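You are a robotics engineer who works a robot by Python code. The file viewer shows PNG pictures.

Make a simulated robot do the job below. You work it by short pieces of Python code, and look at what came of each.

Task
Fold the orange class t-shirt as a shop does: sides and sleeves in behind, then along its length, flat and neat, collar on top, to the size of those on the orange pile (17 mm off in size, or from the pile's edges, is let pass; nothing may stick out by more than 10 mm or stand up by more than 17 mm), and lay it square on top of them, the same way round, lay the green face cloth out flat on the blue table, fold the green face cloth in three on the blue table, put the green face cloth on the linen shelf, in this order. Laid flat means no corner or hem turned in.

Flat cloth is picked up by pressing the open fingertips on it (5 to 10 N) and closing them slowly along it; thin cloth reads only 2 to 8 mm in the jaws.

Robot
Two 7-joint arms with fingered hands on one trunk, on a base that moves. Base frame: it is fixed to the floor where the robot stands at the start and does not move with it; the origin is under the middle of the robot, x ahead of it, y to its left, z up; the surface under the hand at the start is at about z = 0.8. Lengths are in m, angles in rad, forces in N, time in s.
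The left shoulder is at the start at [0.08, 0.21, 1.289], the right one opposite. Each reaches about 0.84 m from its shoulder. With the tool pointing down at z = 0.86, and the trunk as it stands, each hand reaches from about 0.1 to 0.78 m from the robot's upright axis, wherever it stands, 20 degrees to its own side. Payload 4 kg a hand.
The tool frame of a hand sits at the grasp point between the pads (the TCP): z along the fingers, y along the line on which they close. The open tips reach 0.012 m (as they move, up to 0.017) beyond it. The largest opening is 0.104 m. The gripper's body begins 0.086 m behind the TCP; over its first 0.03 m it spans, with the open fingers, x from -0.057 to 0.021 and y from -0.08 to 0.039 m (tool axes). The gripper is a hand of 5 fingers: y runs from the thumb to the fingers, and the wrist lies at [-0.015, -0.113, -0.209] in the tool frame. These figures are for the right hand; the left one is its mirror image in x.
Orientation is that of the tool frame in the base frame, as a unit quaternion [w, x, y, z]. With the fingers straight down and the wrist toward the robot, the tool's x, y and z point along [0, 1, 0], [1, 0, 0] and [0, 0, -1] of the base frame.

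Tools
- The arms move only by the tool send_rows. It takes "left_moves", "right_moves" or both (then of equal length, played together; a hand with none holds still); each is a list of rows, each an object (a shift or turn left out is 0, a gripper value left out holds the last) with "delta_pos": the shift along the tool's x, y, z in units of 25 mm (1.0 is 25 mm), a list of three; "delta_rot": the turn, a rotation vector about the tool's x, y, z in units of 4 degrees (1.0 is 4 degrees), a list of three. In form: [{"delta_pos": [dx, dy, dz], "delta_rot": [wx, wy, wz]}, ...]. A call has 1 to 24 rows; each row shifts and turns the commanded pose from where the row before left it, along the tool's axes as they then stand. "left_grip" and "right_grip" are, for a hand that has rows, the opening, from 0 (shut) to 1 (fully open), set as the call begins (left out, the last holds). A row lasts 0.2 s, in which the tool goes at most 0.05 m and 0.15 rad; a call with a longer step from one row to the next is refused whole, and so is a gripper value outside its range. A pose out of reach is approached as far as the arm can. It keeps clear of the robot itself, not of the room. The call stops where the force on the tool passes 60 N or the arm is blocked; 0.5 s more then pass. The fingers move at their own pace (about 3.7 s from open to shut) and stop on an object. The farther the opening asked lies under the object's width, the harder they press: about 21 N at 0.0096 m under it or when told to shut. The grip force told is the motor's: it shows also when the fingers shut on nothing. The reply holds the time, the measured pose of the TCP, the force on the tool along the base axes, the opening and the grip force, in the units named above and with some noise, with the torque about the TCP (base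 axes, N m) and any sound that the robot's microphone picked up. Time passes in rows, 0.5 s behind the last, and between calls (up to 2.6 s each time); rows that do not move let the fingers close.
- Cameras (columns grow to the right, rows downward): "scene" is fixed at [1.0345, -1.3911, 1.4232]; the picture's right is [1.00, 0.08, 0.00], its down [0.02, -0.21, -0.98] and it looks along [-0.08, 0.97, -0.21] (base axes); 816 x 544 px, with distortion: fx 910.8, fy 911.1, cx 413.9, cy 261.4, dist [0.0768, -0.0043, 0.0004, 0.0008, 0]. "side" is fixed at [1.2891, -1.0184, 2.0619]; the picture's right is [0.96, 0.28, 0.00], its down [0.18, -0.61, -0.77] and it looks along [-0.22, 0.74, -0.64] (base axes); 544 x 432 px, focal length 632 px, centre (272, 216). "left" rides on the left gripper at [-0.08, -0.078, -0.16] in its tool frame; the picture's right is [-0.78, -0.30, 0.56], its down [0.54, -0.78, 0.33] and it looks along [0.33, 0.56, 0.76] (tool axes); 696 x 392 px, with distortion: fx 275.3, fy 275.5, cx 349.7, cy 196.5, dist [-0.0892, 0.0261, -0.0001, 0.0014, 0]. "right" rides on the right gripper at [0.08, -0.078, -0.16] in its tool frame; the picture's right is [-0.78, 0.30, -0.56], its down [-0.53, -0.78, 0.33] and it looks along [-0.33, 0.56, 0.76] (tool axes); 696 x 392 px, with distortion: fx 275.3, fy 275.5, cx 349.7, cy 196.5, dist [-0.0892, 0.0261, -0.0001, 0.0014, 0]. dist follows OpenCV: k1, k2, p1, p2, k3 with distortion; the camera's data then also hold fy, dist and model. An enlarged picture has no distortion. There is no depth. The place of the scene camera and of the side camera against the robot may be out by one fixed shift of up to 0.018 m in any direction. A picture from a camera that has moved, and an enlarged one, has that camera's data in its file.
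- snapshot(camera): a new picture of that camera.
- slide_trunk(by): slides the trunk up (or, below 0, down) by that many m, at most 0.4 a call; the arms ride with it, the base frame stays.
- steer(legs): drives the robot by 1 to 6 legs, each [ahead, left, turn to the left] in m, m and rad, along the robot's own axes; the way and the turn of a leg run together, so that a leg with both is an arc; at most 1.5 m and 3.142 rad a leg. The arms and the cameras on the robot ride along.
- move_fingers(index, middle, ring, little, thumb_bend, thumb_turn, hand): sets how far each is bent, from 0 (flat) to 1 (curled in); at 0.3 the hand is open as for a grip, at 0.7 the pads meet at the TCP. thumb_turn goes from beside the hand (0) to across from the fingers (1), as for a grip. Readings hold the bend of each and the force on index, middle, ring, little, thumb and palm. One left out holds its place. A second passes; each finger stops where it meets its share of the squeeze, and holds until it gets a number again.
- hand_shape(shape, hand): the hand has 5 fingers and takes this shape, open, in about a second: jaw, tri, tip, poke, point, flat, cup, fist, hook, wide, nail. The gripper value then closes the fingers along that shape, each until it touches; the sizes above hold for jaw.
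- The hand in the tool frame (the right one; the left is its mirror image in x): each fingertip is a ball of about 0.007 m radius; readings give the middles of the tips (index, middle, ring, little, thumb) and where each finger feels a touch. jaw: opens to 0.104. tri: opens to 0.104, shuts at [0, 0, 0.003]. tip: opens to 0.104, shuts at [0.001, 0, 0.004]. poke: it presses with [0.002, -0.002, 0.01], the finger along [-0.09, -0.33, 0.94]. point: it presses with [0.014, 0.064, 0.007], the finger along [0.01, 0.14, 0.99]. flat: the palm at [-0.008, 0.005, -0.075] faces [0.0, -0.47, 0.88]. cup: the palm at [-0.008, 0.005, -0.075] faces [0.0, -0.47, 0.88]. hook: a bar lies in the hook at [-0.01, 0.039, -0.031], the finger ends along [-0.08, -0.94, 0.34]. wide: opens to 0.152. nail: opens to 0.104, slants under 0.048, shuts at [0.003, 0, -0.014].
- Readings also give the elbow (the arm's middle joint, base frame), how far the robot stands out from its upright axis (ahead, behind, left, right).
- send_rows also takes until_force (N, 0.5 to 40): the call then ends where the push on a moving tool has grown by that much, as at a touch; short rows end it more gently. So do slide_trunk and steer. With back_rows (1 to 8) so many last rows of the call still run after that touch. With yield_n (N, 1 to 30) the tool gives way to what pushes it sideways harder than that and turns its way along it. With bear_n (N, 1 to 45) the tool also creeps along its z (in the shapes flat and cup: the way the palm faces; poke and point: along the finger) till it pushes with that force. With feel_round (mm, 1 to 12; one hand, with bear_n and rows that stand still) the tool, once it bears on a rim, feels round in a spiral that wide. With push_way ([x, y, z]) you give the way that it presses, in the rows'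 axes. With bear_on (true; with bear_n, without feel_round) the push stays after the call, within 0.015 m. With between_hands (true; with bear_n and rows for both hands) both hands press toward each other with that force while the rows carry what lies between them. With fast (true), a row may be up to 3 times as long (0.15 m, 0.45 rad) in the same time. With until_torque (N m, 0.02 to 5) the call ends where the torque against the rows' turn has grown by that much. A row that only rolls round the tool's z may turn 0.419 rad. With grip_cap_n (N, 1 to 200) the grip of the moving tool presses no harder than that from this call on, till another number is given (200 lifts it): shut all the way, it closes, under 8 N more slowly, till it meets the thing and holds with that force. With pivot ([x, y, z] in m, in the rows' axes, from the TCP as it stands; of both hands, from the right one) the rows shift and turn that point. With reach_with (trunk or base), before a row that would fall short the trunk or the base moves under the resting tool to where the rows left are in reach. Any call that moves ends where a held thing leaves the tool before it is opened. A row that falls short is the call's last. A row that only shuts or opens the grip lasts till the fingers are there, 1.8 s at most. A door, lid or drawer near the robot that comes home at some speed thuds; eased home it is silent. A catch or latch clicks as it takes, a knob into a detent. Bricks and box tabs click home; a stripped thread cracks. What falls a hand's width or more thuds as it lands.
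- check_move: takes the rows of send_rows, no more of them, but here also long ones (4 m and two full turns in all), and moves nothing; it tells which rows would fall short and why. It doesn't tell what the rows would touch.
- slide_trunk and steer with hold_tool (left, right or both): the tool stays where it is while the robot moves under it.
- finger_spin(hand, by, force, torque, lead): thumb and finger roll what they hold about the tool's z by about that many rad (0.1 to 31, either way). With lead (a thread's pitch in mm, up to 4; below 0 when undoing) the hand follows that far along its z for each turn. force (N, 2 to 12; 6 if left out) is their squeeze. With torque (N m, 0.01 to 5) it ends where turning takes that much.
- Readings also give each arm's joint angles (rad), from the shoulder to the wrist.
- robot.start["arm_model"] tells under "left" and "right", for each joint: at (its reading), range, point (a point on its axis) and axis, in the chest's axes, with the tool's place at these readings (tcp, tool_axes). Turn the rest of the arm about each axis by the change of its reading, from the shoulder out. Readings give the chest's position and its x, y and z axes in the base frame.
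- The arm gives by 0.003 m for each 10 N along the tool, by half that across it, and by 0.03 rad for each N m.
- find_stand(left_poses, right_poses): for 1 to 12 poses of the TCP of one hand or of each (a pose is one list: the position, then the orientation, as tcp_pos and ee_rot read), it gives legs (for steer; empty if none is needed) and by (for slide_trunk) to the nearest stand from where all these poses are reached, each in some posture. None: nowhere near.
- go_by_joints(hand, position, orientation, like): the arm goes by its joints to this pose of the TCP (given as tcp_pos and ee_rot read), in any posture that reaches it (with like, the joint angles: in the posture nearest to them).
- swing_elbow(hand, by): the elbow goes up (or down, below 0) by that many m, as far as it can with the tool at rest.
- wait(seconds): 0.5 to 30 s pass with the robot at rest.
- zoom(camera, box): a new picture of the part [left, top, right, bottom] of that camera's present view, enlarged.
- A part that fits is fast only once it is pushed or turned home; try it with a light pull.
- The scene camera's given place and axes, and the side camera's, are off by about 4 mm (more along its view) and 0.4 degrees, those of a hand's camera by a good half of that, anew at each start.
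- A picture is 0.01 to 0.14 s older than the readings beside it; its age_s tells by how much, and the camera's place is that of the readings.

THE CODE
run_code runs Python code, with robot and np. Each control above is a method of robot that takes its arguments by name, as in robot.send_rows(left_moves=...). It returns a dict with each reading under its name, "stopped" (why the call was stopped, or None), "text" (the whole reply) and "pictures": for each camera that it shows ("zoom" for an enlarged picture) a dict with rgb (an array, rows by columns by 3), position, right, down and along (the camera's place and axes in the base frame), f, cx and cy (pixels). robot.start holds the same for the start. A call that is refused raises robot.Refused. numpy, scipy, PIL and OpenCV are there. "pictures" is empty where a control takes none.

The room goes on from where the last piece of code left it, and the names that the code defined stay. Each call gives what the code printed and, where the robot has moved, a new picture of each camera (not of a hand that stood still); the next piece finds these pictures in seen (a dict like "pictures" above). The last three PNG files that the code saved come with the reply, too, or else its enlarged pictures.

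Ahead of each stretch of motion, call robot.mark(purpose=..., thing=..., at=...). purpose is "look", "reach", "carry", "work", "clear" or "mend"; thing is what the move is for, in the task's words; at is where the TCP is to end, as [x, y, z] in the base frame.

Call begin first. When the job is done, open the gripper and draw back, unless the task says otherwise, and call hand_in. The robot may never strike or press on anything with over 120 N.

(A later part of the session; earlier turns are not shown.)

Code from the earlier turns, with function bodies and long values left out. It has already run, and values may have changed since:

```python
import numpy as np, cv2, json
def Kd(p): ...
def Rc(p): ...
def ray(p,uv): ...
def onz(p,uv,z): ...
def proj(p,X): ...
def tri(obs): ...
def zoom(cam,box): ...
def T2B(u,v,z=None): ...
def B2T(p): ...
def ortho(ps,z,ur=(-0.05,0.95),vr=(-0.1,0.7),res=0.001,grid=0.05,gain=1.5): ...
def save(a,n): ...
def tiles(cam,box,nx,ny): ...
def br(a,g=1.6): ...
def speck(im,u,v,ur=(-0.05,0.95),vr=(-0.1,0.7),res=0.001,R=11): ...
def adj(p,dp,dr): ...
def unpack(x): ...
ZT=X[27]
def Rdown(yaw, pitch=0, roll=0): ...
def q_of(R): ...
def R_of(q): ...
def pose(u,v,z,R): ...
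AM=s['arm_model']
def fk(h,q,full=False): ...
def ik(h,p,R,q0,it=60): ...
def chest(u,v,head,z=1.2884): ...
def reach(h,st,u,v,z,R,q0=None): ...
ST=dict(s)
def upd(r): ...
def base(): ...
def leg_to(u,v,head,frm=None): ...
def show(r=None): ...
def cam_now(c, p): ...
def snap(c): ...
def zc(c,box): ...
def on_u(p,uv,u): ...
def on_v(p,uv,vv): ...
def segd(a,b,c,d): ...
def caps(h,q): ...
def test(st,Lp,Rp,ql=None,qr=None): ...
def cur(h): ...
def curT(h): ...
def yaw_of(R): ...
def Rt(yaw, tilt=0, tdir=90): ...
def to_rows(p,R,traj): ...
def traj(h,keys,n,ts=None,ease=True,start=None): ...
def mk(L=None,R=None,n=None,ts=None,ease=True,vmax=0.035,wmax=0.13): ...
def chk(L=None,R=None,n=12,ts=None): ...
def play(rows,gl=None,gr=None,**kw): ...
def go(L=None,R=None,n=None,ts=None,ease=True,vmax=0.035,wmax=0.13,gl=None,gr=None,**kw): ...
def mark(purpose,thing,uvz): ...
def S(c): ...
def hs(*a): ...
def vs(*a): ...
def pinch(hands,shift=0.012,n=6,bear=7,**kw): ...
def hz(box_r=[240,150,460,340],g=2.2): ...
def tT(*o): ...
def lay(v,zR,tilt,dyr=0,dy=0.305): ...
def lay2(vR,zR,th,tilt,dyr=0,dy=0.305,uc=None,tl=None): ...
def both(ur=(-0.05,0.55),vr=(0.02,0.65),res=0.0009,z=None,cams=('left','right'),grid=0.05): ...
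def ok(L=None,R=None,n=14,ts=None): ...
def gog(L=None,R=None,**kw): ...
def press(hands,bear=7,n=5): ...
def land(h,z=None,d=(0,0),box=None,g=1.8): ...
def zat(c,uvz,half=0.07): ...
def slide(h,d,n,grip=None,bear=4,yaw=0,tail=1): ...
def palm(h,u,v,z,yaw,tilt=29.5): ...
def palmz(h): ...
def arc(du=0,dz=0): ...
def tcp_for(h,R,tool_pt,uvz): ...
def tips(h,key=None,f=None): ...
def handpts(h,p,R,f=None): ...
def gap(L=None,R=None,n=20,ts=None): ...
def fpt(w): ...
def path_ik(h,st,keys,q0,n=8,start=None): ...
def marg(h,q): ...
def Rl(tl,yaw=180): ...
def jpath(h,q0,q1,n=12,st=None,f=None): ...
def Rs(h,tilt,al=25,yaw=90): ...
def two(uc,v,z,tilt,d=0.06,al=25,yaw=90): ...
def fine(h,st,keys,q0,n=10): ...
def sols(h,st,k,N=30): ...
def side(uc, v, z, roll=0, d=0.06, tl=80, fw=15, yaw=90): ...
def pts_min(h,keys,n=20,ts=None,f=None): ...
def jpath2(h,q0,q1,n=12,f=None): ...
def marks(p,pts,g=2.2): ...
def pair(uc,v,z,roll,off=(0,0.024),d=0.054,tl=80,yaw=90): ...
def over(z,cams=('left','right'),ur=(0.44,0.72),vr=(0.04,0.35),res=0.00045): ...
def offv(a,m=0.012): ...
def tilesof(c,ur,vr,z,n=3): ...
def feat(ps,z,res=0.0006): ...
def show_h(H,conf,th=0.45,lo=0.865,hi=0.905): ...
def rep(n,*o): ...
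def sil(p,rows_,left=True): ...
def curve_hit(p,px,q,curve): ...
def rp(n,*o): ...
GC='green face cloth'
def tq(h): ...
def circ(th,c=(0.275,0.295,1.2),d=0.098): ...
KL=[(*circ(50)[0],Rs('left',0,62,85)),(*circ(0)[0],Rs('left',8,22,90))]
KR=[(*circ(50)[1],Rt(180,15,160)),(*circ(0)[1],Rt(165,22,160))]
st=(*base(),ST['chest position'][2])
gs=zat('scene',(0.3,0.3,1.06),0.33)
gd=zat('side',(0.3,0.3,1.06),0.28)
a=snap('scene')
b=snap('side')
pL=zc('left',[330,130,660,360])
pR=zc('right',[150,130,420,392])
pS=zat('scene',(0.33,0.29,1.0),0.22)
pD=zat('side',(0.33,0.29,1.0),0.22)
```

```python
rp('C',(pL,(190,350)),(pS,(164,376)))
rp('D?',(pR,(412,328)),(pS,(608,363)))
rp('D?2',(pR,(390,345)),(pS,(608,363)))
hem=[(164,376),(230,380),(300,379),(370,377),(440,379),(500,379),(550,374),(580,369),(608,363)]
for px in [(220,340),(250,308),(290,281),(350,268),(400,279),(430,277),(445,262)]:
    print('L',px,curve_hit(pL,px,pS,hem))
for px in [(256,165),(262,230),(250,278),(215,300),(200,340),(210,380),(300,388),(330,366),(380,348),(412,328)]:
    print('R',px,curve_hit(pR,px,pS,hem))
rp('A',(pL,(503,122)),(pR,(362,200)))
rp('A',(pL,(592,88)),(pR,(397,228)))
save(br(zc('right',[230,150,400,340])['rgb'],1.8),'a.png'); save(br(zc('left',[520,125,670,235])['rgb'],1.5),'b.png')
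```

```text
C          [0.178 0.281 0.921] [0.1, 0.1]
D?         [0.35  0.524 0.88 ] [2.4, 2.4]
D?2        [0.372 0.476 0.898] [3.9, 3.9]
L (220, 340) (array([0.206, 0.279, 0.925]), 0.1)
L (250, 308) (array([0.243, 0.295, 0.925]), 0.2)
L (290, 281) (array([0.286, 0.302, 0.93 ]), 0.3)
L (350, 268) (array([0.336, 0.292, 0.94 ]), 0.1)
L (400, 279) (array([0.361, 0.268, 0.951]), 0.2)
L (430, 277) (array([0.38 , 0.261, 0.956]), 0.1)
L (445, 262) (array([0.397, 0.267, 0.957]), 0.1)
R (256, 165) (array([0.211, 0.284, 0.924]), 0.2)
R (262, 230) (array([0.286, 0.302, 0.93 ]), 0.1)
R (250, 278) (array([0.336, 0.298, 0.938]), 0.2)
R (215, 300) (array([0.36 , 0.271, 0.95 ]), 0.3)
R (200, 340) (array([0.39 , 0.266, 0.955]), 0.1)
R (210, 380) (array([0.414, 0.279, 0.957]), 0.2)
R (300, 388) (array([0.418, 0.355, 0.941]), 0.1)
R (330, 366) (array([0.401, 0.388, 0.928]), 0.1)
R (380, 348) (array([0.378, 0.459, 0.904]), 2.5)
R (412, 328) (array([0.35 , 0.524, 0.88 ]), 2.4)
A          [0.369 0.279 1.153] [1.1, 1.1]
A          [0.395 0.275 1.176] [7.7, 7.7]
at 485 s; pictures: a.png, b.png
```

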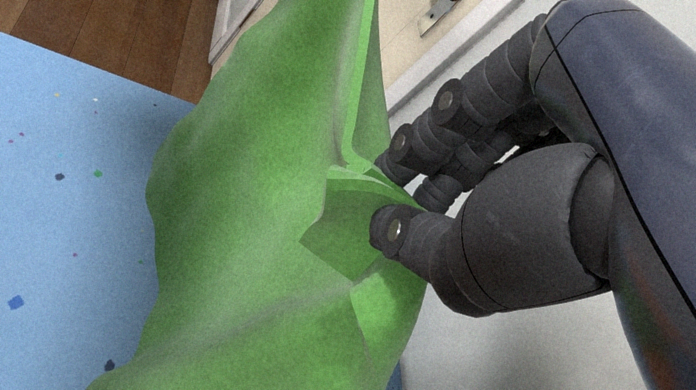

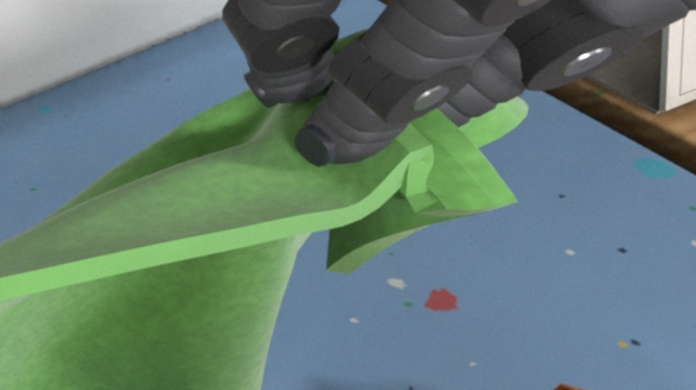

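```python
print([k for k in ST.keys()])
qL=np.array(ST['left_joints'] if 'left_joints' in ST else ST[[k for k in ST if k.startswith('left') and 'joint' in k][0]])
qR=np.array(ST[[k for k in ST if k.startswith('right') and 'joint' in k][0]])
print(qL,qR)
```

```text
['stopped', 'text', 'time', 'left_tcp_pos', 'left_ee_rot', 'left_force', 'left_wrist_torque', 'left_width', 'left_finger_force', 'left_shape', 'left_bend', 'left_finger forces', 'left_fingertips', 'left_joint angles', 'left_elbow', 'right_tcp_pos', 'right_ee_rot', 'right_force', 'right_wrist_torque', 'right_width', 'right_finger_force', 'right_shape', 'right_bend', 'right_finger forces', 'right_fingertips', 'right_joint angles', 'right_elbow', 'trunk travel left (down, up)', 'robot x, y, heading', 'stands out', 'chest position', 'chest axes', 'pictures', 'arm_model', 'cut short', "left joints allow a turn about the tool's z of", "right joints allow a turn about the tool's z of", 'left_mean force', 'right_mean force', 'left hand out of reach, approached as far as the arm can', 'right_touch', 'stopped in row 4 (right hand)', 'stops so far', 'stopped in row 14 (left hand)', 'left_still pressing with', 'stopped in row 5 (right hand)']
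[ 0.916  0.887 -1.288  2.044  0.644 -1.283  0.937] [ 0.546  0.672 -0.527  1.623  1.297 -1.595 -0.892]
at 485 s; pictures: none, as the robot has not moved
```

```python
def qn(h): return np.array(ST[h+'_joint angles'])
def key(h): return (*curT(h),cur(h)[1])
print('stands out',ST['stands out'],'elbows',B2T(np.array(ST['left_elbow'])),B2T(np.array(ST['right_elbow'])))
L1=(0.09,0.36,1.20,Rs('left',8,22,90)); R1=(0.286,0.36,1.20,Rt(142,20,140))
st0=(*base(),ST['chest position'][2])
o={}
for h,k in(('left',L1),('right',R1)):
    Q,e,m,dq,el=fine(h,st0,[key(h),k],qn(h)); print(h,round(e,4),round(m,2),round(dq,2),np.round(el[-1],3)); q=Q[-1]
    for s in np.linspace(0,1,8):
        st=(st0[0]+(0.22-st0[0])*s,st0[1]+(-0.38-st0[1])*s,90,st0[3]); q,e,el=reach(h,st,*k,q0=q)
    print('  after drive',round(e,4),round(marg(h,q),2),np.round(el,3)); o[h]=q
st1=(0.22,-0.38,90,st0[3]-0.12)
def lay(h):
    u=0.09 if h=='left' else 0.286
    Rk=(lambda t:Rs('left',t,22,90)) if h=='left' else None
    ks=[(0.36,1.08),(0.32,1.03),(0.22,0.945),(0.12,0.88),(0.045,0.85)]
    out=[]
    for i,(v,z) in enumerate(ks):
        s=i/4
        R=Rs('left',8+27*s,22,90) if h=='left' else Rt(142+28*s,20-5*s,140-20*s)
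        out.append((u,v,z,R))
    return out
for h in('left','right'):
    Q,e,m,dq,el=fine(h,st1,lay(h),o[h]); print(h,round(e,4),round(m,2),round(dq,2)); print(np.round(el[::8],3),np.round(el[-1],3))
print(gap([L1],[R1]))
```

```text
stands out [0.55, 0.27, 0.48, 0.37] elbows [-0.1253  0.0018  1.218 ] [0.5869 0.0209 1.166 ]
left 0.0003 0.58 0.03 [-0.147 -0.008  1.241]
  after drive 0.0 0.84 [-0.116 -0.05   1.31 ]
right 0.0 0.47 0.06 [0.551 0.049 1.178]
  after drive 0.0001 0.52 [ 0.474 -0.031  1.293]
left 0.016 0.05 0.42
[[-0.118 -0.053  1.186]
 [-0.14  -0.093  1.139]
 [-0.143 -0.179  1.065]
 [-0.104 -0.296  1.014]
 [-0.142 -0.356  1.038]] [-0.174 -0.361  1.062]
right 0.0003 0.52 0.05
[[ 0.474 -0.031  1.171]
 [ 0.484 -0.054  1.133]
 [ 0.497 -0.113  1.068]
 [ 0.493 -0.19   1.02 ]
 [ 0.471 -0.258  0.997]] [ 0.446 -0.302  0.991]
[0.176 0.176 0.176 0.176 0.176 0.176 0.176 0.176 0.175 0.175 0.175 0.175 0.175 0.175 0.175 0.175 0.175 0.175 0.175 0.175]
at 485 s; pictures: none, as the robot has not moved
```

```python
for bv in(-0.38,-0.42):
  for tl,al in((8,22),(20,22),(20,10),(30,10),(20,30)):
    st1=(0.22,bv,90,1.29)
    q,e,el=reach('left',st1,0.09,0.36,1.08,Rs('left',8,22,90),q0=o['left'])
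    ks=[(0.09,v,z,Rs('left',8+(tl-8)*i/4,22+(al-22)*i/4,90)) for i,(v,z) in enumerate([(0.36,1.08),(0.32,1.03),(0.22,0.945),(0.12,0.87),(0.045,0.82)])]
    Q,e2,m,dq,el=fine('left',st1,ks,q); print(bv,tl,al,round(e,4),round(e2,4),round(m,2),round(dq,2),np.round(Q[-1],2),np.round(el[-1],3))
  q,e,el=reach('right',(0.22,bv,90,1.29),0.286,0.36,1.08,Rt(142,20,140),q0=o['right']); print('right',e,marg('right',q),q)
print(AM['left']['range'] if 'range' in AM['left'] else AM['left'].keys())
```

```text
-0.38 8 22 0.0 0.0003 0.05 0.07 [ 1.82  0.52 -2.3   1.7   0.3  -0.5   0.63] [-0.141 -0.356  1.036]
-0.38 20 22 0.0 0.0003 0.05 0.18 [ 1.82  0.61 -2.46  1.65 -0.56 -0.24  1.48] [-0.165 -0.36   1.053]
-0.38 20 10 0.0 0.0013 0.05 0.11 [ 1.82  0.54 -2.52  1.71 -0.62 -0.53  1.35] [-0.149 -0.355  1.041]
-0.38 30 10 0.0 0.0242 0.05 0.18 [ 1.82  0.53 -2.52  1.62 -1.05 -0.43  1.74] [-0.148 -0.355  1.04 ]
-0.38 20 30 0.0 0.0003 0.05 0.81 [ 1.82  0.63 -2.42  1.58 -0.58 -0.04  1.59] [-0.169 -0.362  1.056]
right 2.014370886900089e-06 0.5201261333674193 [ 0.1259  1.2235 -0.4472  0.555   1.1804 -1.0532 -0.9544]
-0.42 8 22 0.0 0.0003 0.2 0.07 [ 1.67  0.39 -2.04  1.6   0.44 -0.56  0.4 ] [-0.111 -0.373  1.017]
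-0.42 20 22 0.0 0.0003 0.05 0.15 [ 1.82  0.45 -2.28  1.57  0.15 -0.23  0.65] [-0.124 -0.392  1.026]
-0.42 20 10 0.0 0.0003 0.05 0.11 [ 1.82  0.4  -2.35  1.63 -0.4  -0.47  1.02] [-0.111 -0.388  1.019]
-0.42 30 10 0.0 0.0003 0.05 0.21 [ 1.82  0.45 -2.47  1.56 -1.12 -0.41  1.74] [-0.127 -0.39   1.027]
-0.42 20 30 0.0 0.0003 0.16 0.08 [ 1.71  0.53 -2.21  1.49  1.   -0.1  -0.02] [-0.148 -0.38   1.038]
right 0.006674893245723775 0.05 [ 0.0201  1.4405 -0.3763  0.0849  1.2711 -0.9689 -1.2137]
[[-1.8675, 1.8675], [-1.15192, 2.16421], [-2.56563, 2.56563], [0.03491, 2.56563], [-2.86234, 2.86234], [-2.00713, 2.00713], [-3.00197, 3.00197]]
at 485 s; pictures: none, as the robot has not moved
```

```python
L1=(0.09,0.35,1.20,Rs('left',8,22,90)); R1=(0.286,0.35,1.20,Rt(142,20,140))
mark('carry',GC,(0.19,0.35,1.08))
gog([L1],[R1],vmax=0.02,wmax=0.08)
r=upd(robot.steer(legs=[leg_to(0.22,-0.40,90)],hold_tool='both')); show(r)
r=upd(robot.slide_trunk(by=-0.11)); show(r)
save(hs(br(zat('scene',(0.2,0.35,0.93),0.3)['rgb'],1.6),br(zat('side',(0.2,0.35,0.93),0.3)['rgb'],1.6)),'a.png')
save(hs(br(snap('left')['rgb'],1.4),br(snap('right')['rgb'],1.7)),'b.png')
```

```text
left uvz [0.089  0.3495 1.2002] F [-1.7, -0.6, 0.2] w 0.0 grip 20.9 ff [0.1, 0.1, 0.0, 0.1, 0.0, 0.0]
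right uvz [0.2864 0.3505 1.1997] F [-0.2, 0.7, -1.0] w 0.0 grip 21.4 ff [0.0, 0.1, 0.0, 0.0, 0.0, 0.0]
t 487.4 base [ 0.278 -0.206 90.044] chest z 1.4107
left uvz [0.0884 0.3499 1.2002] F [0.3, 0.7, 0.9] w 0.0 grip 21.1 ff [0.0, 0.0, 0.0, 0.1, 0.0, 0.1]
right uvz [0.286  0.3509 1.1996] F [-1.5, 3.1, -0.4] w 0.0 grip 20.8 ff [0.0, 0.0, 0.1, 0.0, 0.1, 0.1]
t 492.6 base [ 0.221 -0.398 89.814] chest z 1.4119
left uvz [0.0883 0.3495 1.0909] F [1.2, -0.5, -1.2] w 0.0 grip 21.1 ff [0.0, 0.0, 0.0, 0.0, 0.1, 0.0]
right uvz [0.2859 0.3506 1.0904] F [-0.6, 3.7, -0.5] w 0.0 grip 20.6 ff [0.0, 0.1, 0.0, 0.0, 0.1, 0.0]
t 494.6 base [ 0.221 -0.398 89.814] chest z 1.3014
at 496 s; pictures: scene, right, left, side, a.png, b.png
```

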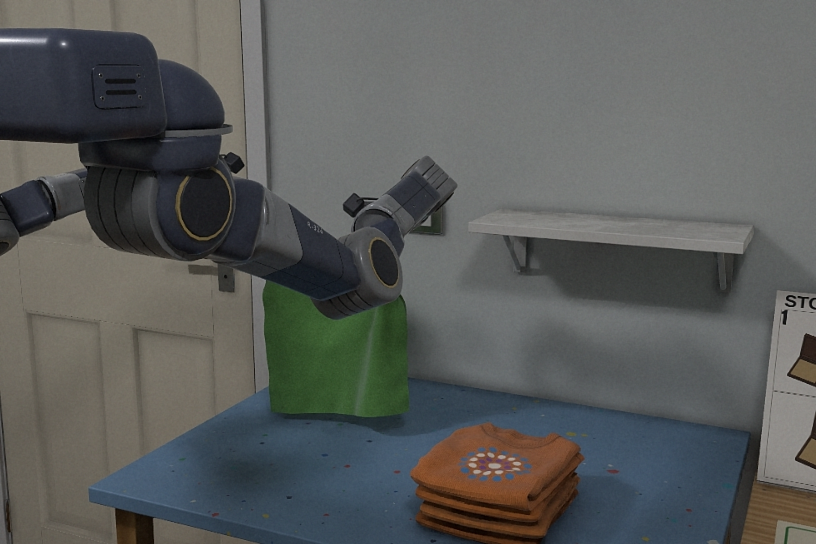

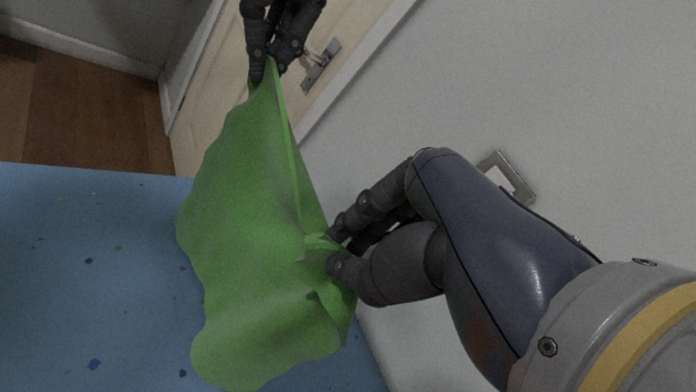

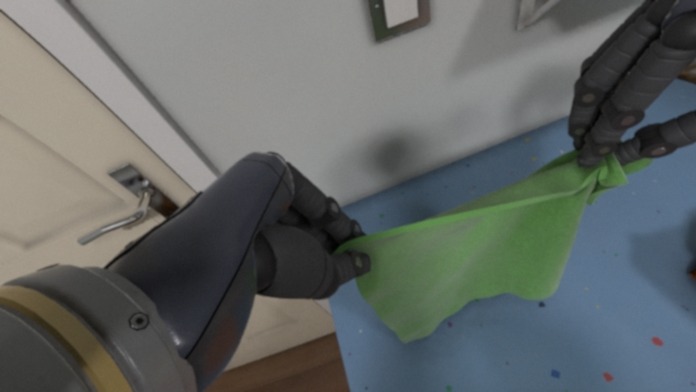

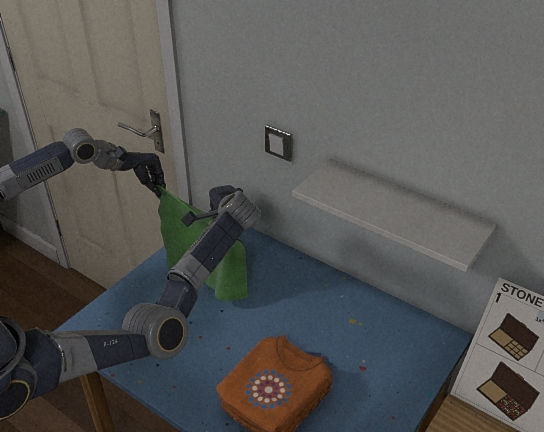

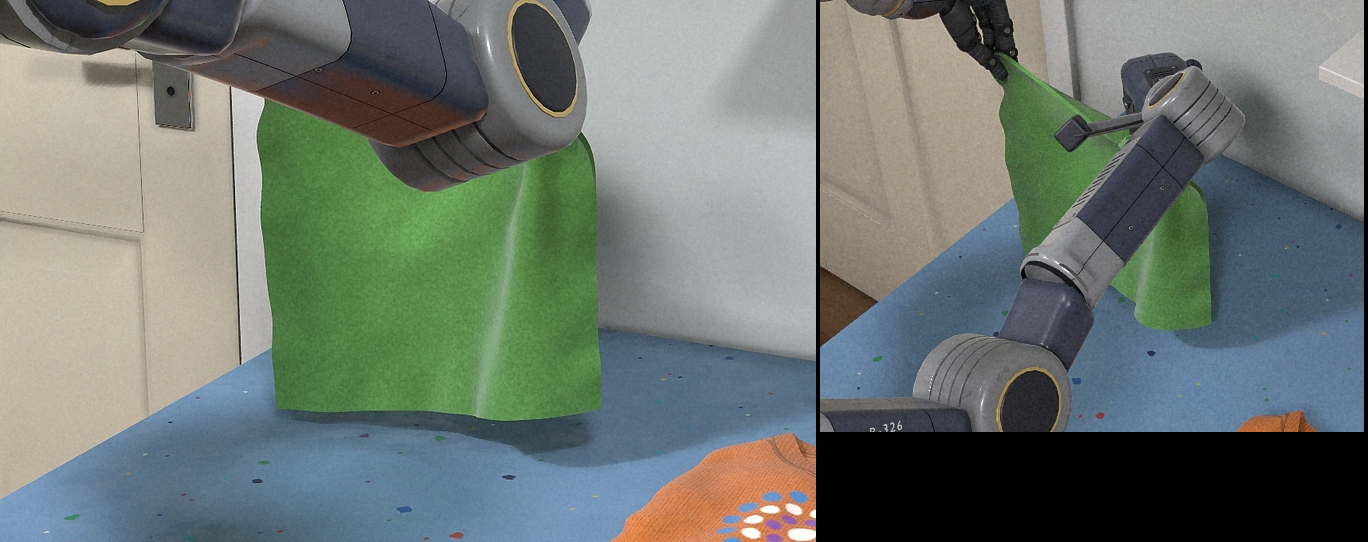

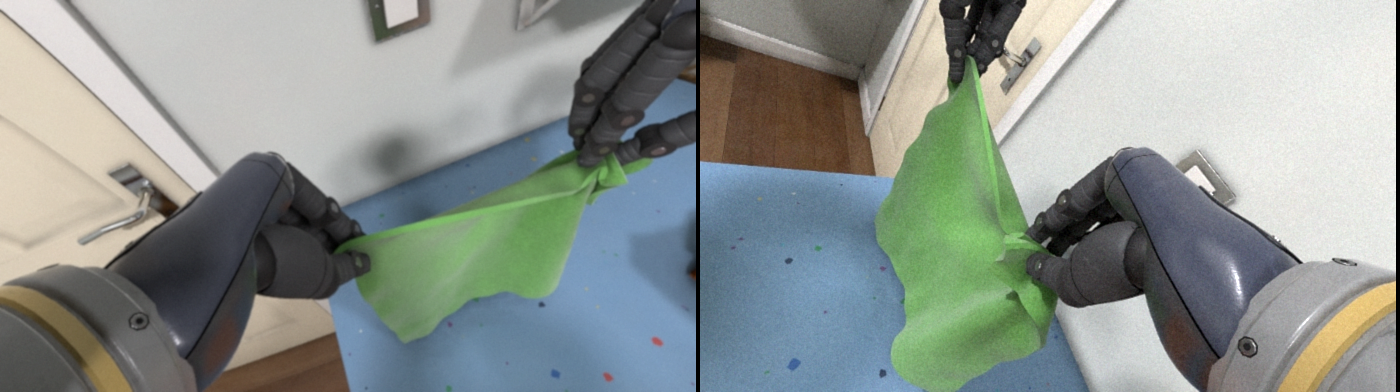

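```python
mark('work',GC,(0.19,0.16,0.93))
ks=[(0.325,1.055,1.04),(0.265,1.0,0.985),(0.17,0.935,0.925)]
L=[(0.089,v,zl,Rs('left',8+1*i,22,90)) for i,(v,zl,zr) in enumerate(ks)]
R=[(0.286,v,zr,Rt(142+5*(i+1),20-1*i,140-4*i)) for i,(v,zl,zr) in enumerate(ks)]
gog(L,R,ts=[0.25,0.58,1],vmax=0.018)
save(hs(br(zat('scene',(0.2,0.25,0.86),0.28)['rgb'],1.6),br(zat('side',(0.2,0.25,0.86),0.28)['rgb'],1.6)),'a.png')
save(hs(br(snap('left')['rgb'],1.4),br(snap('right')['rgb'],1.7)),'b.png')
```

```text
left uvz [0.089  0.1693 0.9339] F [-0.7, 2.0, -0.9] w 0.0 grip 21.4 ff [0.0, 0.0, 0.0, 0.0, 0.0, 0.0]
right uvz [0.2848 0.169  0.9248] F [-0.5, 2.8, 1.4] w 0.0 grip 21.3 ff [0.1, 0.1, 0.1, 0.1, 0.0, 0.0]
t 500.0 base [ 0.221 -0.398 89.814] chest z 1.3016
at 500 s; pictures: scene, right, left, side, a.png, b.png
```

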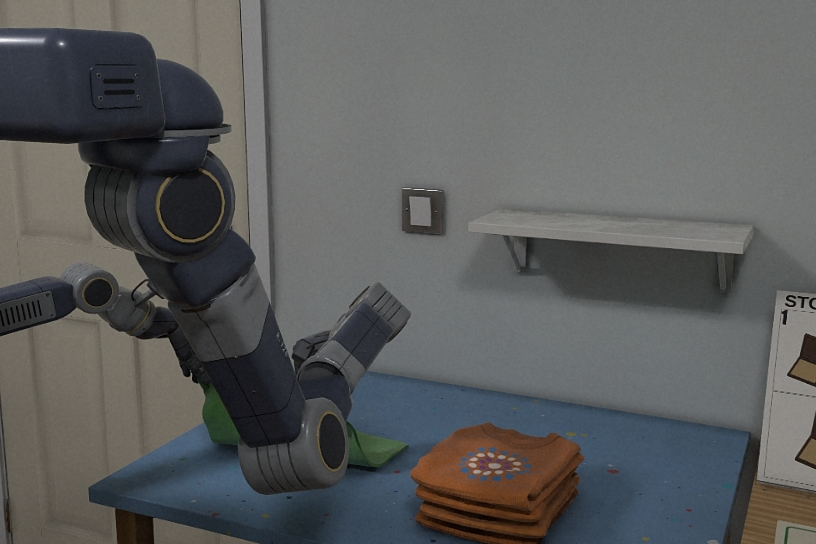

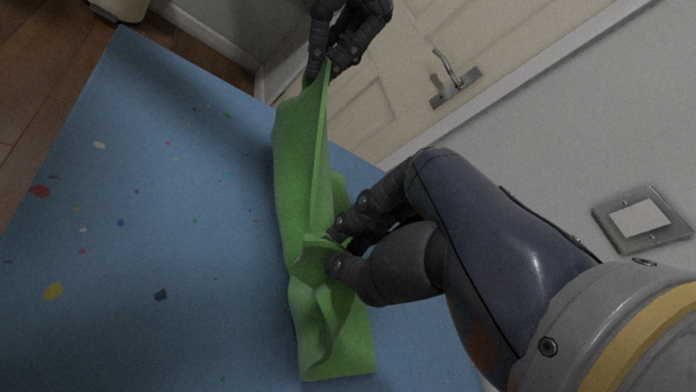

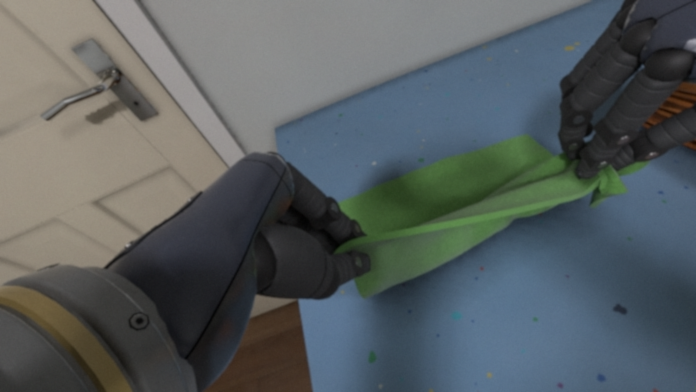

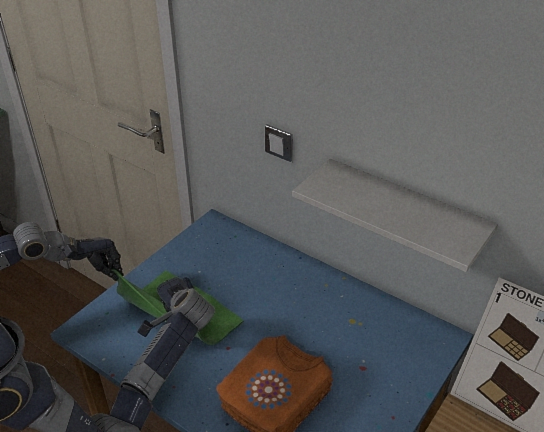

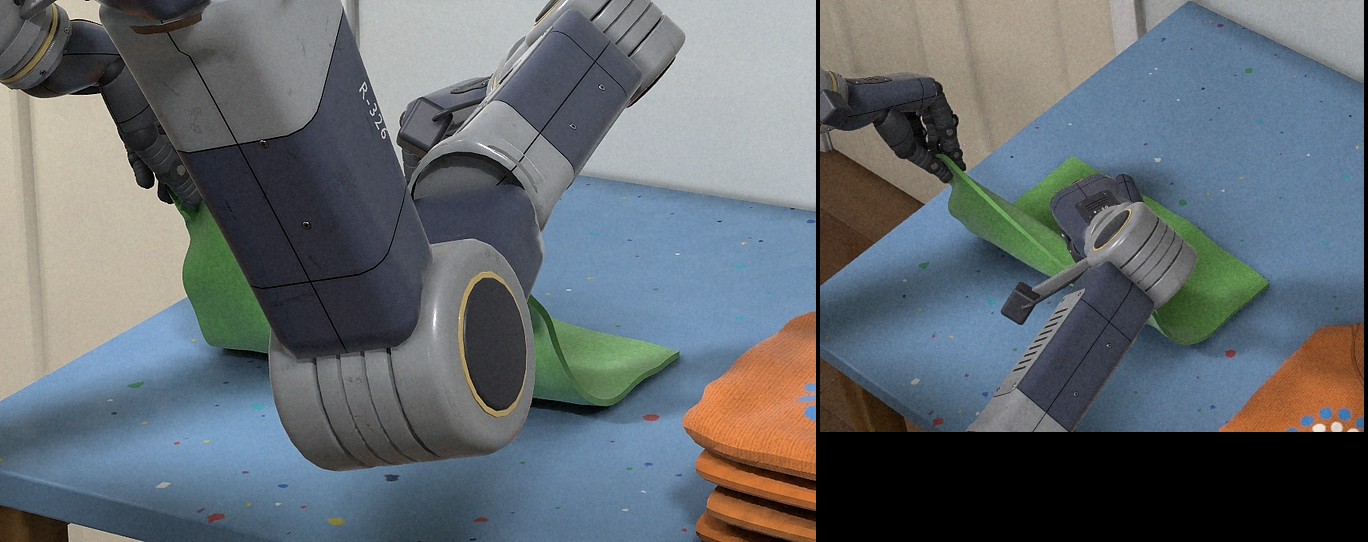

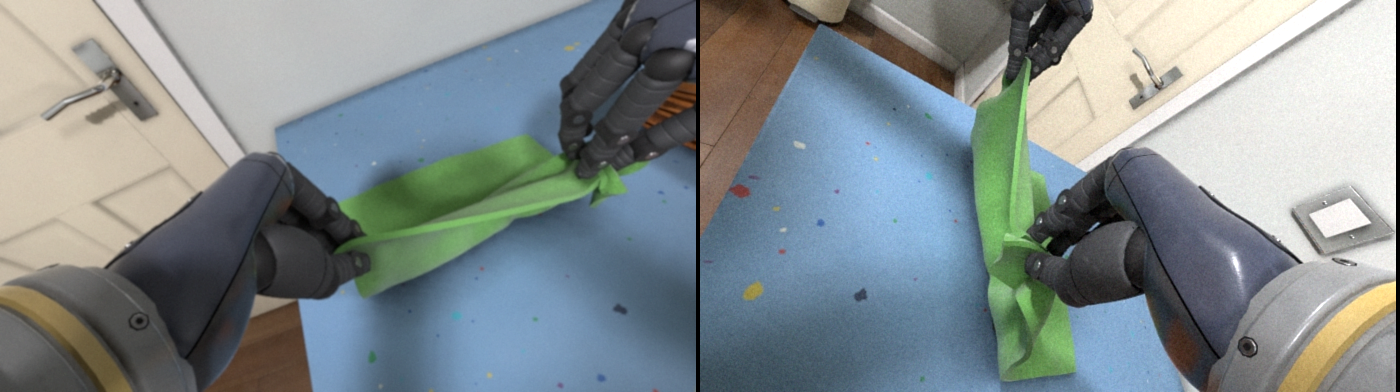

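```python
p=zat('side',(0.2,0.25,0.86),0.28)
print('far corners',B2T(onz(p,(253,157),ZT+0.004)),B2T(onz(p,(449,285),ZT+0.004)))
mark('work',GC,(0.19,0.055,0.85))
ks=[(0.11,0.89,0.885),(0.06,0.845,0.85)]
L=[(0.089,v,zl,Rs('left',11+2*i,22,90)) for i,(v,zl,zr) in enumerate(ks)]
R=[(0.286,v,zr,Rt(157+6*(i+1),16-3*i,130-5*i)) for i,(v,zl,zr) in enumerate(ks)]
gog(L,R,vmax=0.016)
save(hs(br(zat('scene',(0.22,0.15,0.83),0.25)['rgb'],1.6),br(zat('side',(0.22,0.15,0.83),0.25)['rgb'],1.6)),'a.png')
save(hs(br(snap('left')['rgb'],1.4),br(snap('right')['rgb'],1.7)),'b.png')
save(both((0.0,0.47),(-0.04,0.40),cams=('left','right','side'),res=0.001),'c.png')
```

```text
far corners [0.0747 0.3417 0.8031] [0.3701 0.3255 0.8031]
left uvz [0.0899 0.0598 0.8459] F [1.6, -1.2, -0.2] w 0.0 grip 21.5 ff [0.0, 0.0, 0.1, 0.0, 0.0, 0.0]
right uvz [0.2862 0.0592 0.849 ] F [-2.0, 3.0, 0.5] w 0.0 grip 21.1 ff [0.0, 0.0, 0.1, 0.1, 0.1, 0.0]
t 503.0 base [ 0.221 -0.398 89.814] chest z 1.3017
at 503 s; pictures: scene, right, left, side, a.png, b.png, c.png
```

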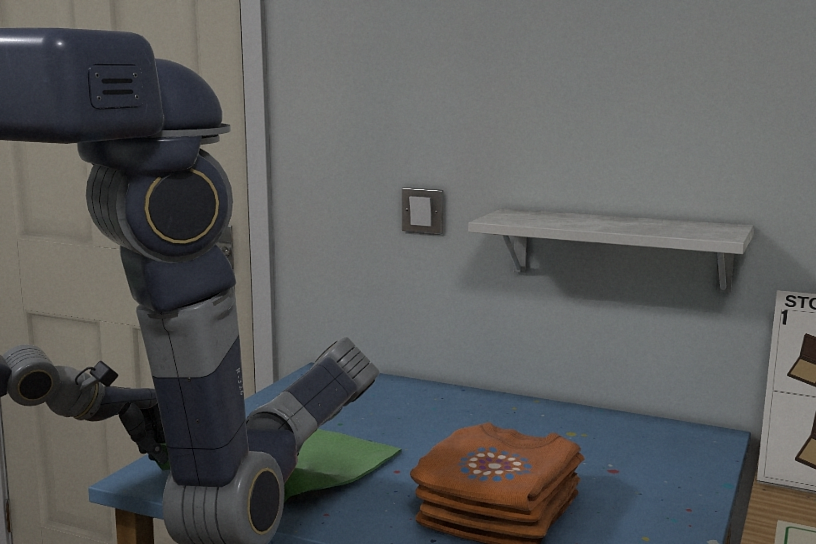

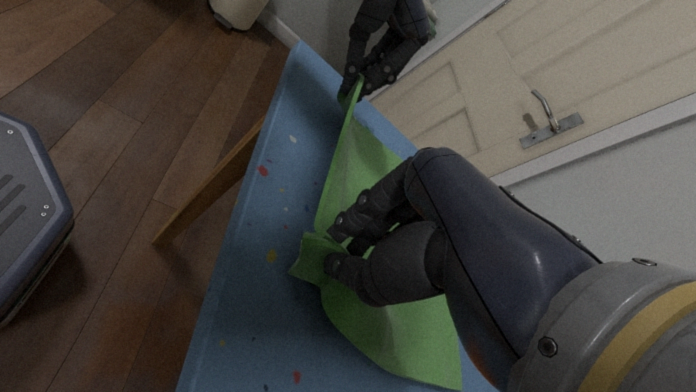

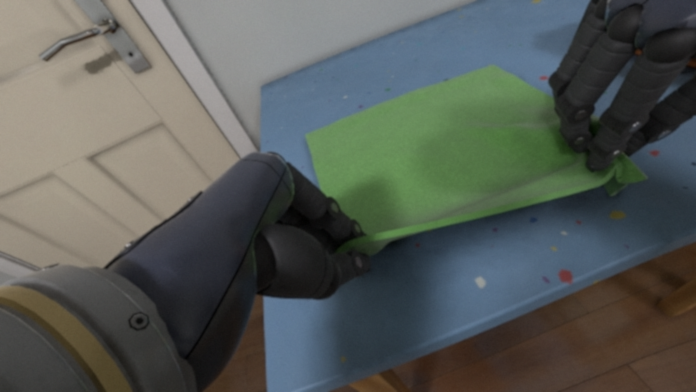

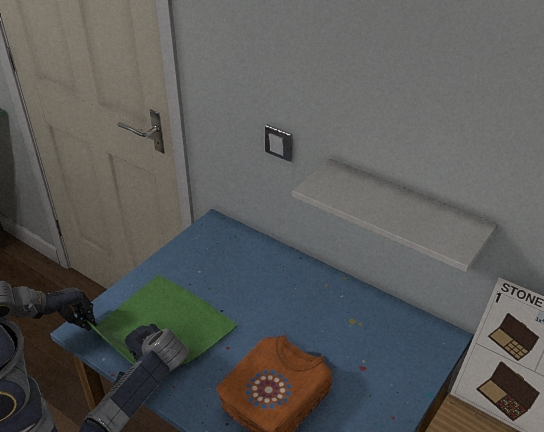

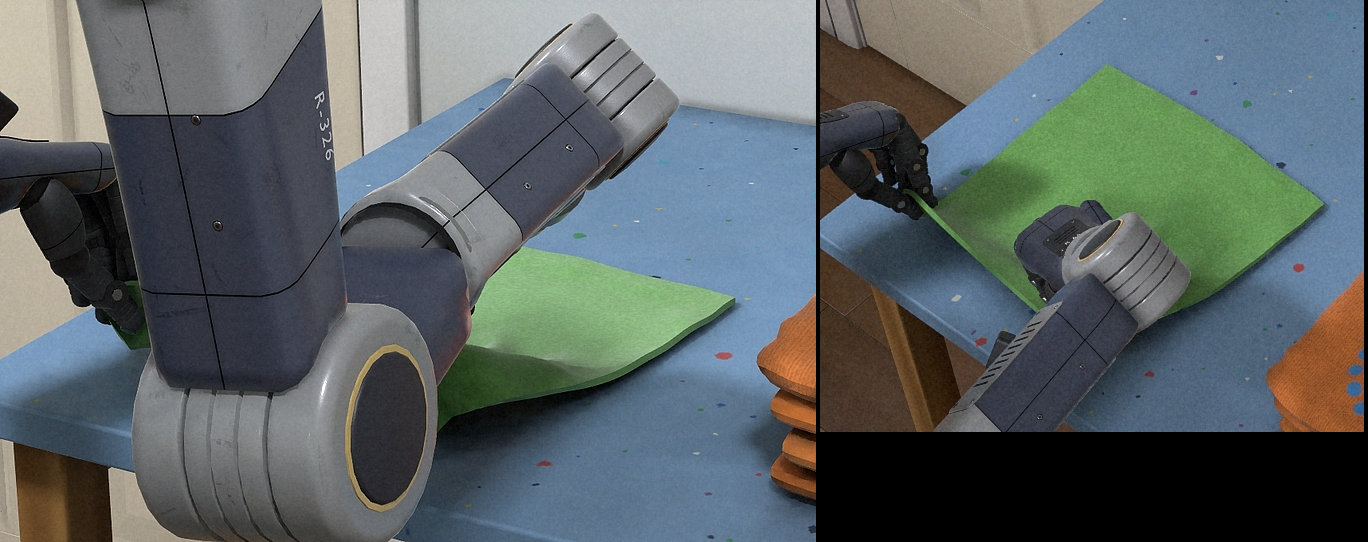

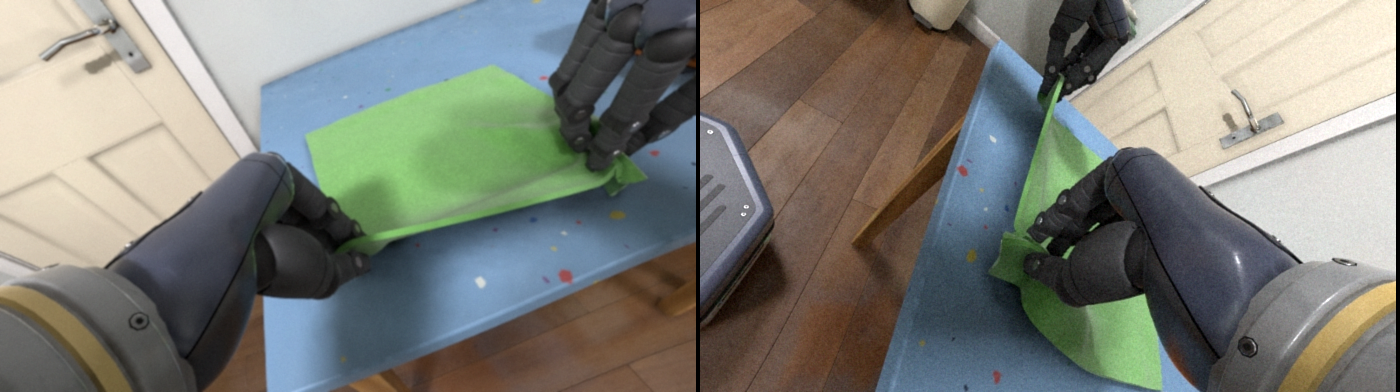

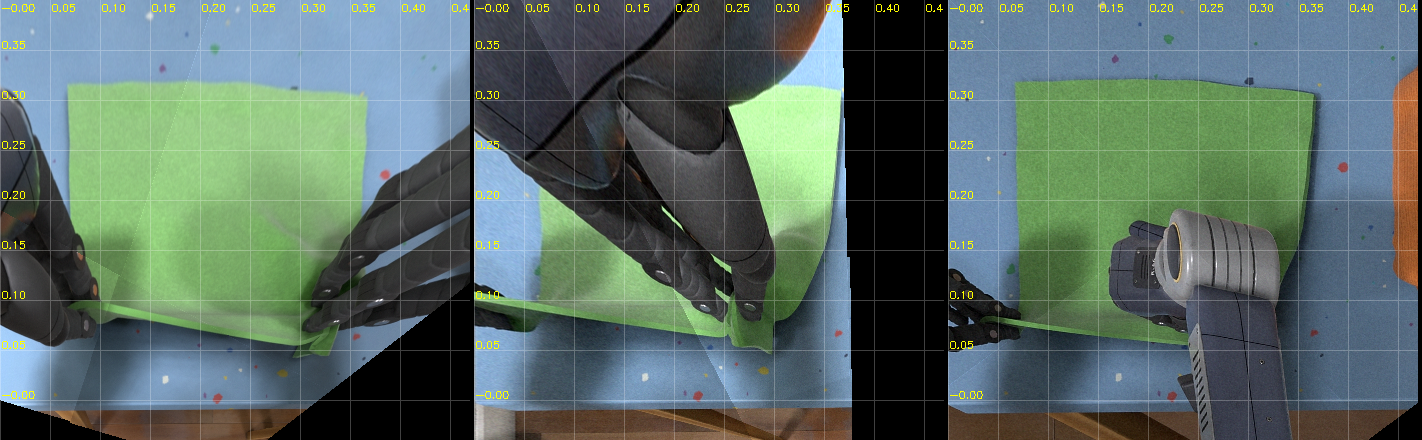

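```python
mark('clear',GC,(0.31,0.05,0.875))
k=key('right')
r=go(None,[(0.295,0.052,0.852,k[3]),(0.31,0.05,0.875,k[3])],n=9,ts=[0.55,1],gr=0.75); show(r)
save(hs(br(snap('left')['rgb'],1.4),br(snap('right')['rgb'],1.7)),'b.png')
save(both((0.0,0.47),(-0.04,0.40),cams=('left','right','side'),res=0.001),'c.png')
```

```text
left uvz [0.0888 0.0598 0.8459] F [-0.3, 0.7, 0.4] w 0.0 grip 21.4 ff [0.0, 0.1, 0.1, 0.0, 0.1, 0.0]
right uvz [0.3106 0.0509 0.8761] F [-0.7, 2.8, -1.0] w 0.0778 grip 0.0 ff [0.0, 0.0, 0.0, 0.1, 0.0, 0.0]
t 505.7 base [ 0.221 -0.398 89.814] chest z 1.3017
at 506 s; pictures: scene, right, side, b.png, c.png
```

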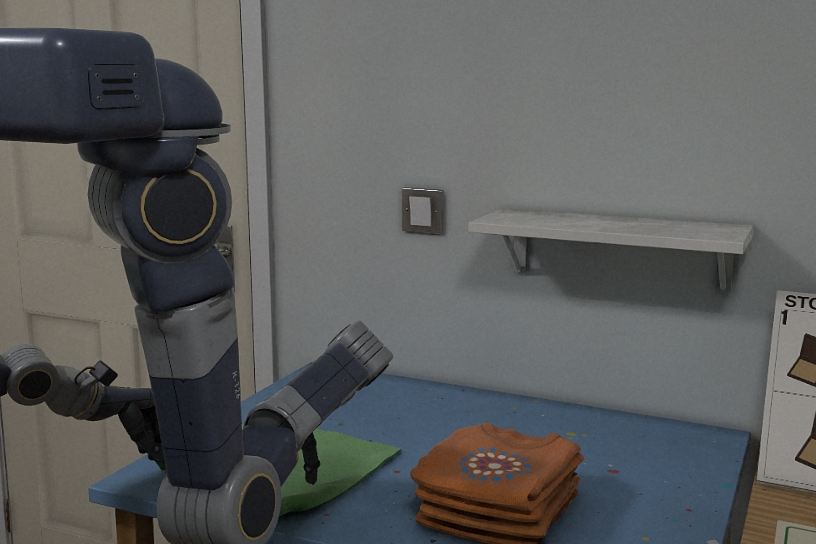

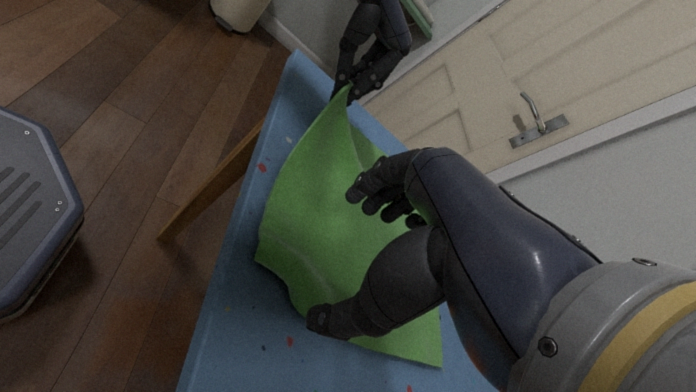

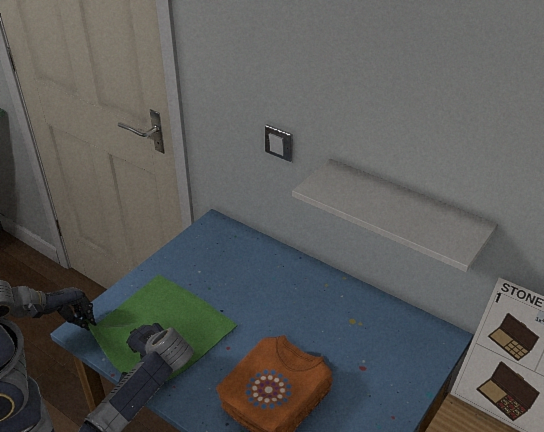

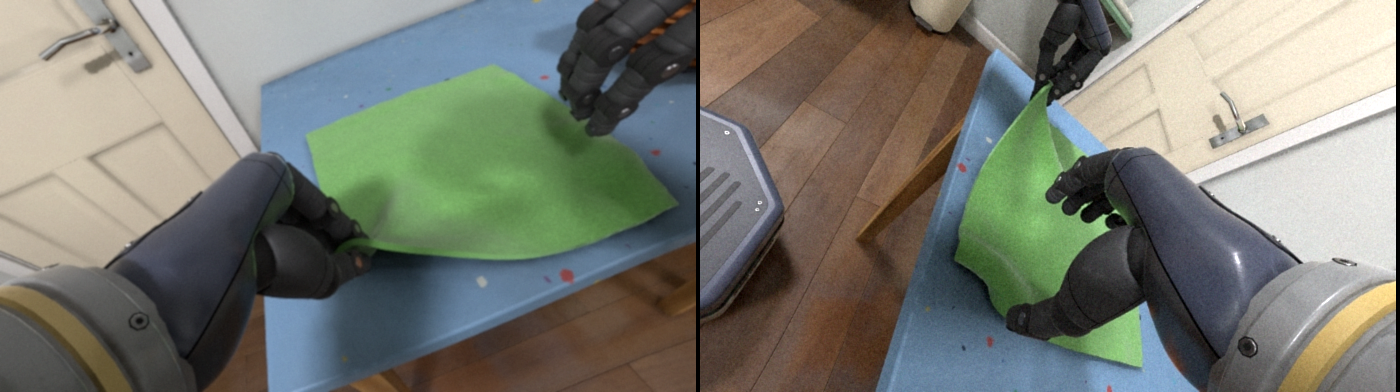

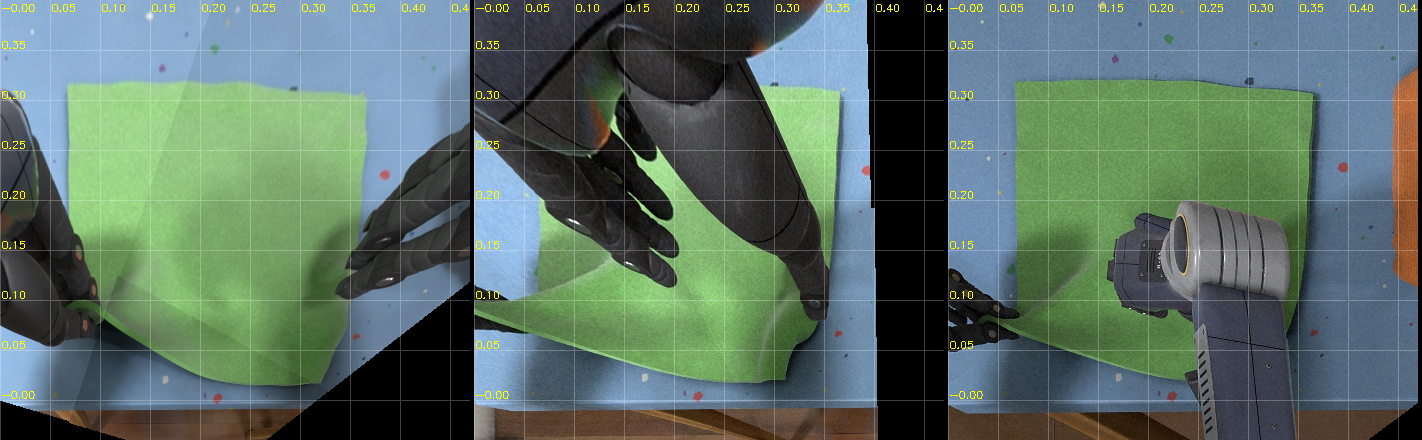

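```python
pR=zc('right',[230,190,400,370]); pL=zc('left',[500,100,696,260]); pS=zat('scene',(0.31,0.05,0.81),0.09)
save(hs(br(pR['rgb'],2.2),br(pL['rgb'],1.5)),'a.png'); save(hs(br(pS['rgb'],1.8),br(zat('side',(0.31,0.05,0.81),0.12)['rgb'],1.8)),'b.png')
print(tips('right'),tips('left'))
```

```text
[[0.2639 0.0536 0.8788]
 [0.2676 0.0702 0.8825]
 [0.2706 0.0857 0.8883]
 [0.2766 0.0969 0.9029]
 [0.3561 0.044  0.8658]] [[0.0973 0.0641 0.8449]
 [0.0801 0.0635 0.8379]
 [0.0629 0.0626 0.8355]
 [0.0448 0.0624 0.8419]
 [0.0912 0.0524 0.8406]]
at 506 s; pictures: a.png, b.png
```

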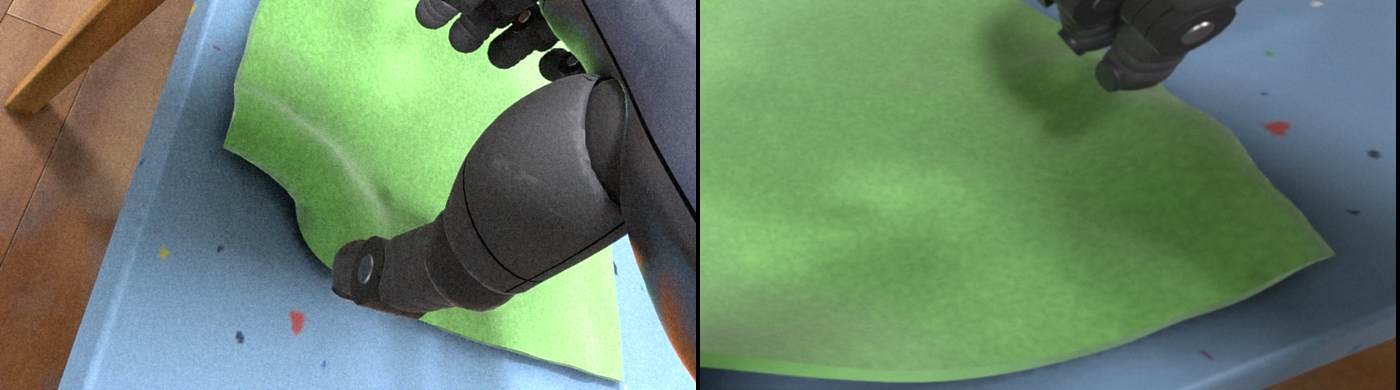

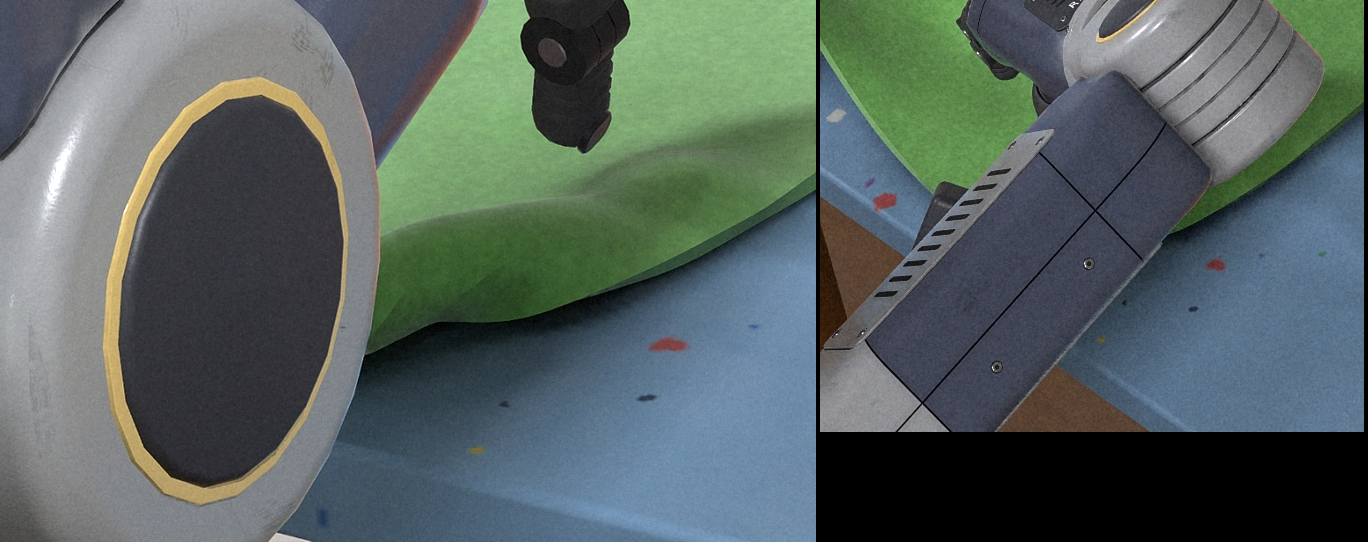

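```python
Rr=Rt(160,-14,160); f=np.array(ST['right_fingertips']); mid=f[:3].mean(0)
k2=tcp_for('right',Rr,mid,(0.247,0.058,0.8155)); k1=tcp_for('right',Rr,mid,(0.25,0.06,0.845))
print(np.round(k2[:3],3)); print(tips('right',k2))
Lk=[(0.087,0.047,0.832,cur('left')[1]),(0.085,0.04,0.822,cur('left')[1])]
print(tips('left',Lk[-1]))
print(gap(Lk,[k1,k2],n=8), 'end of stroke', gap(Lk,[k2,(k2[0]-0.045,k2[1]+0.015,k2[2],Rr)],n=8))
print(fine('right',(*base(),ST['chest position'][2]),[key('right'),k1,k2],qn('right'))[1:4])
```

```text
[0.285 0.033 0.829]
[[0.2417 0.0418 0.8138]
 [0.2475 0.0581 0.8148]
 [0.2518 0.0741 0.8179]
 [0.2551 0.0881 0.8307]
 [0.3289 0.0175 0.8376]]
[[0.0935 0.0443 0.821 ]
 [0.0763 0.0436 0.814 ]
 [0.0591 0.0427 0.8116]
 [0.041  0.0426 0.818 ]
 [0.0874 0.0326 0.8167]]
[0.165 0.158 0.152 0.15  0.149 0.148 0.147 0.147] end of stroke [0.166 0.16  0.154 0.144 0.133 0.121 0.111 0.103]
(np.float64(2.5416625355400335e-05), np.float64(0.5406138677158292), np.float64(0.06705342772261114))
at 506 s; pictures: none, as the robot has not moved
```

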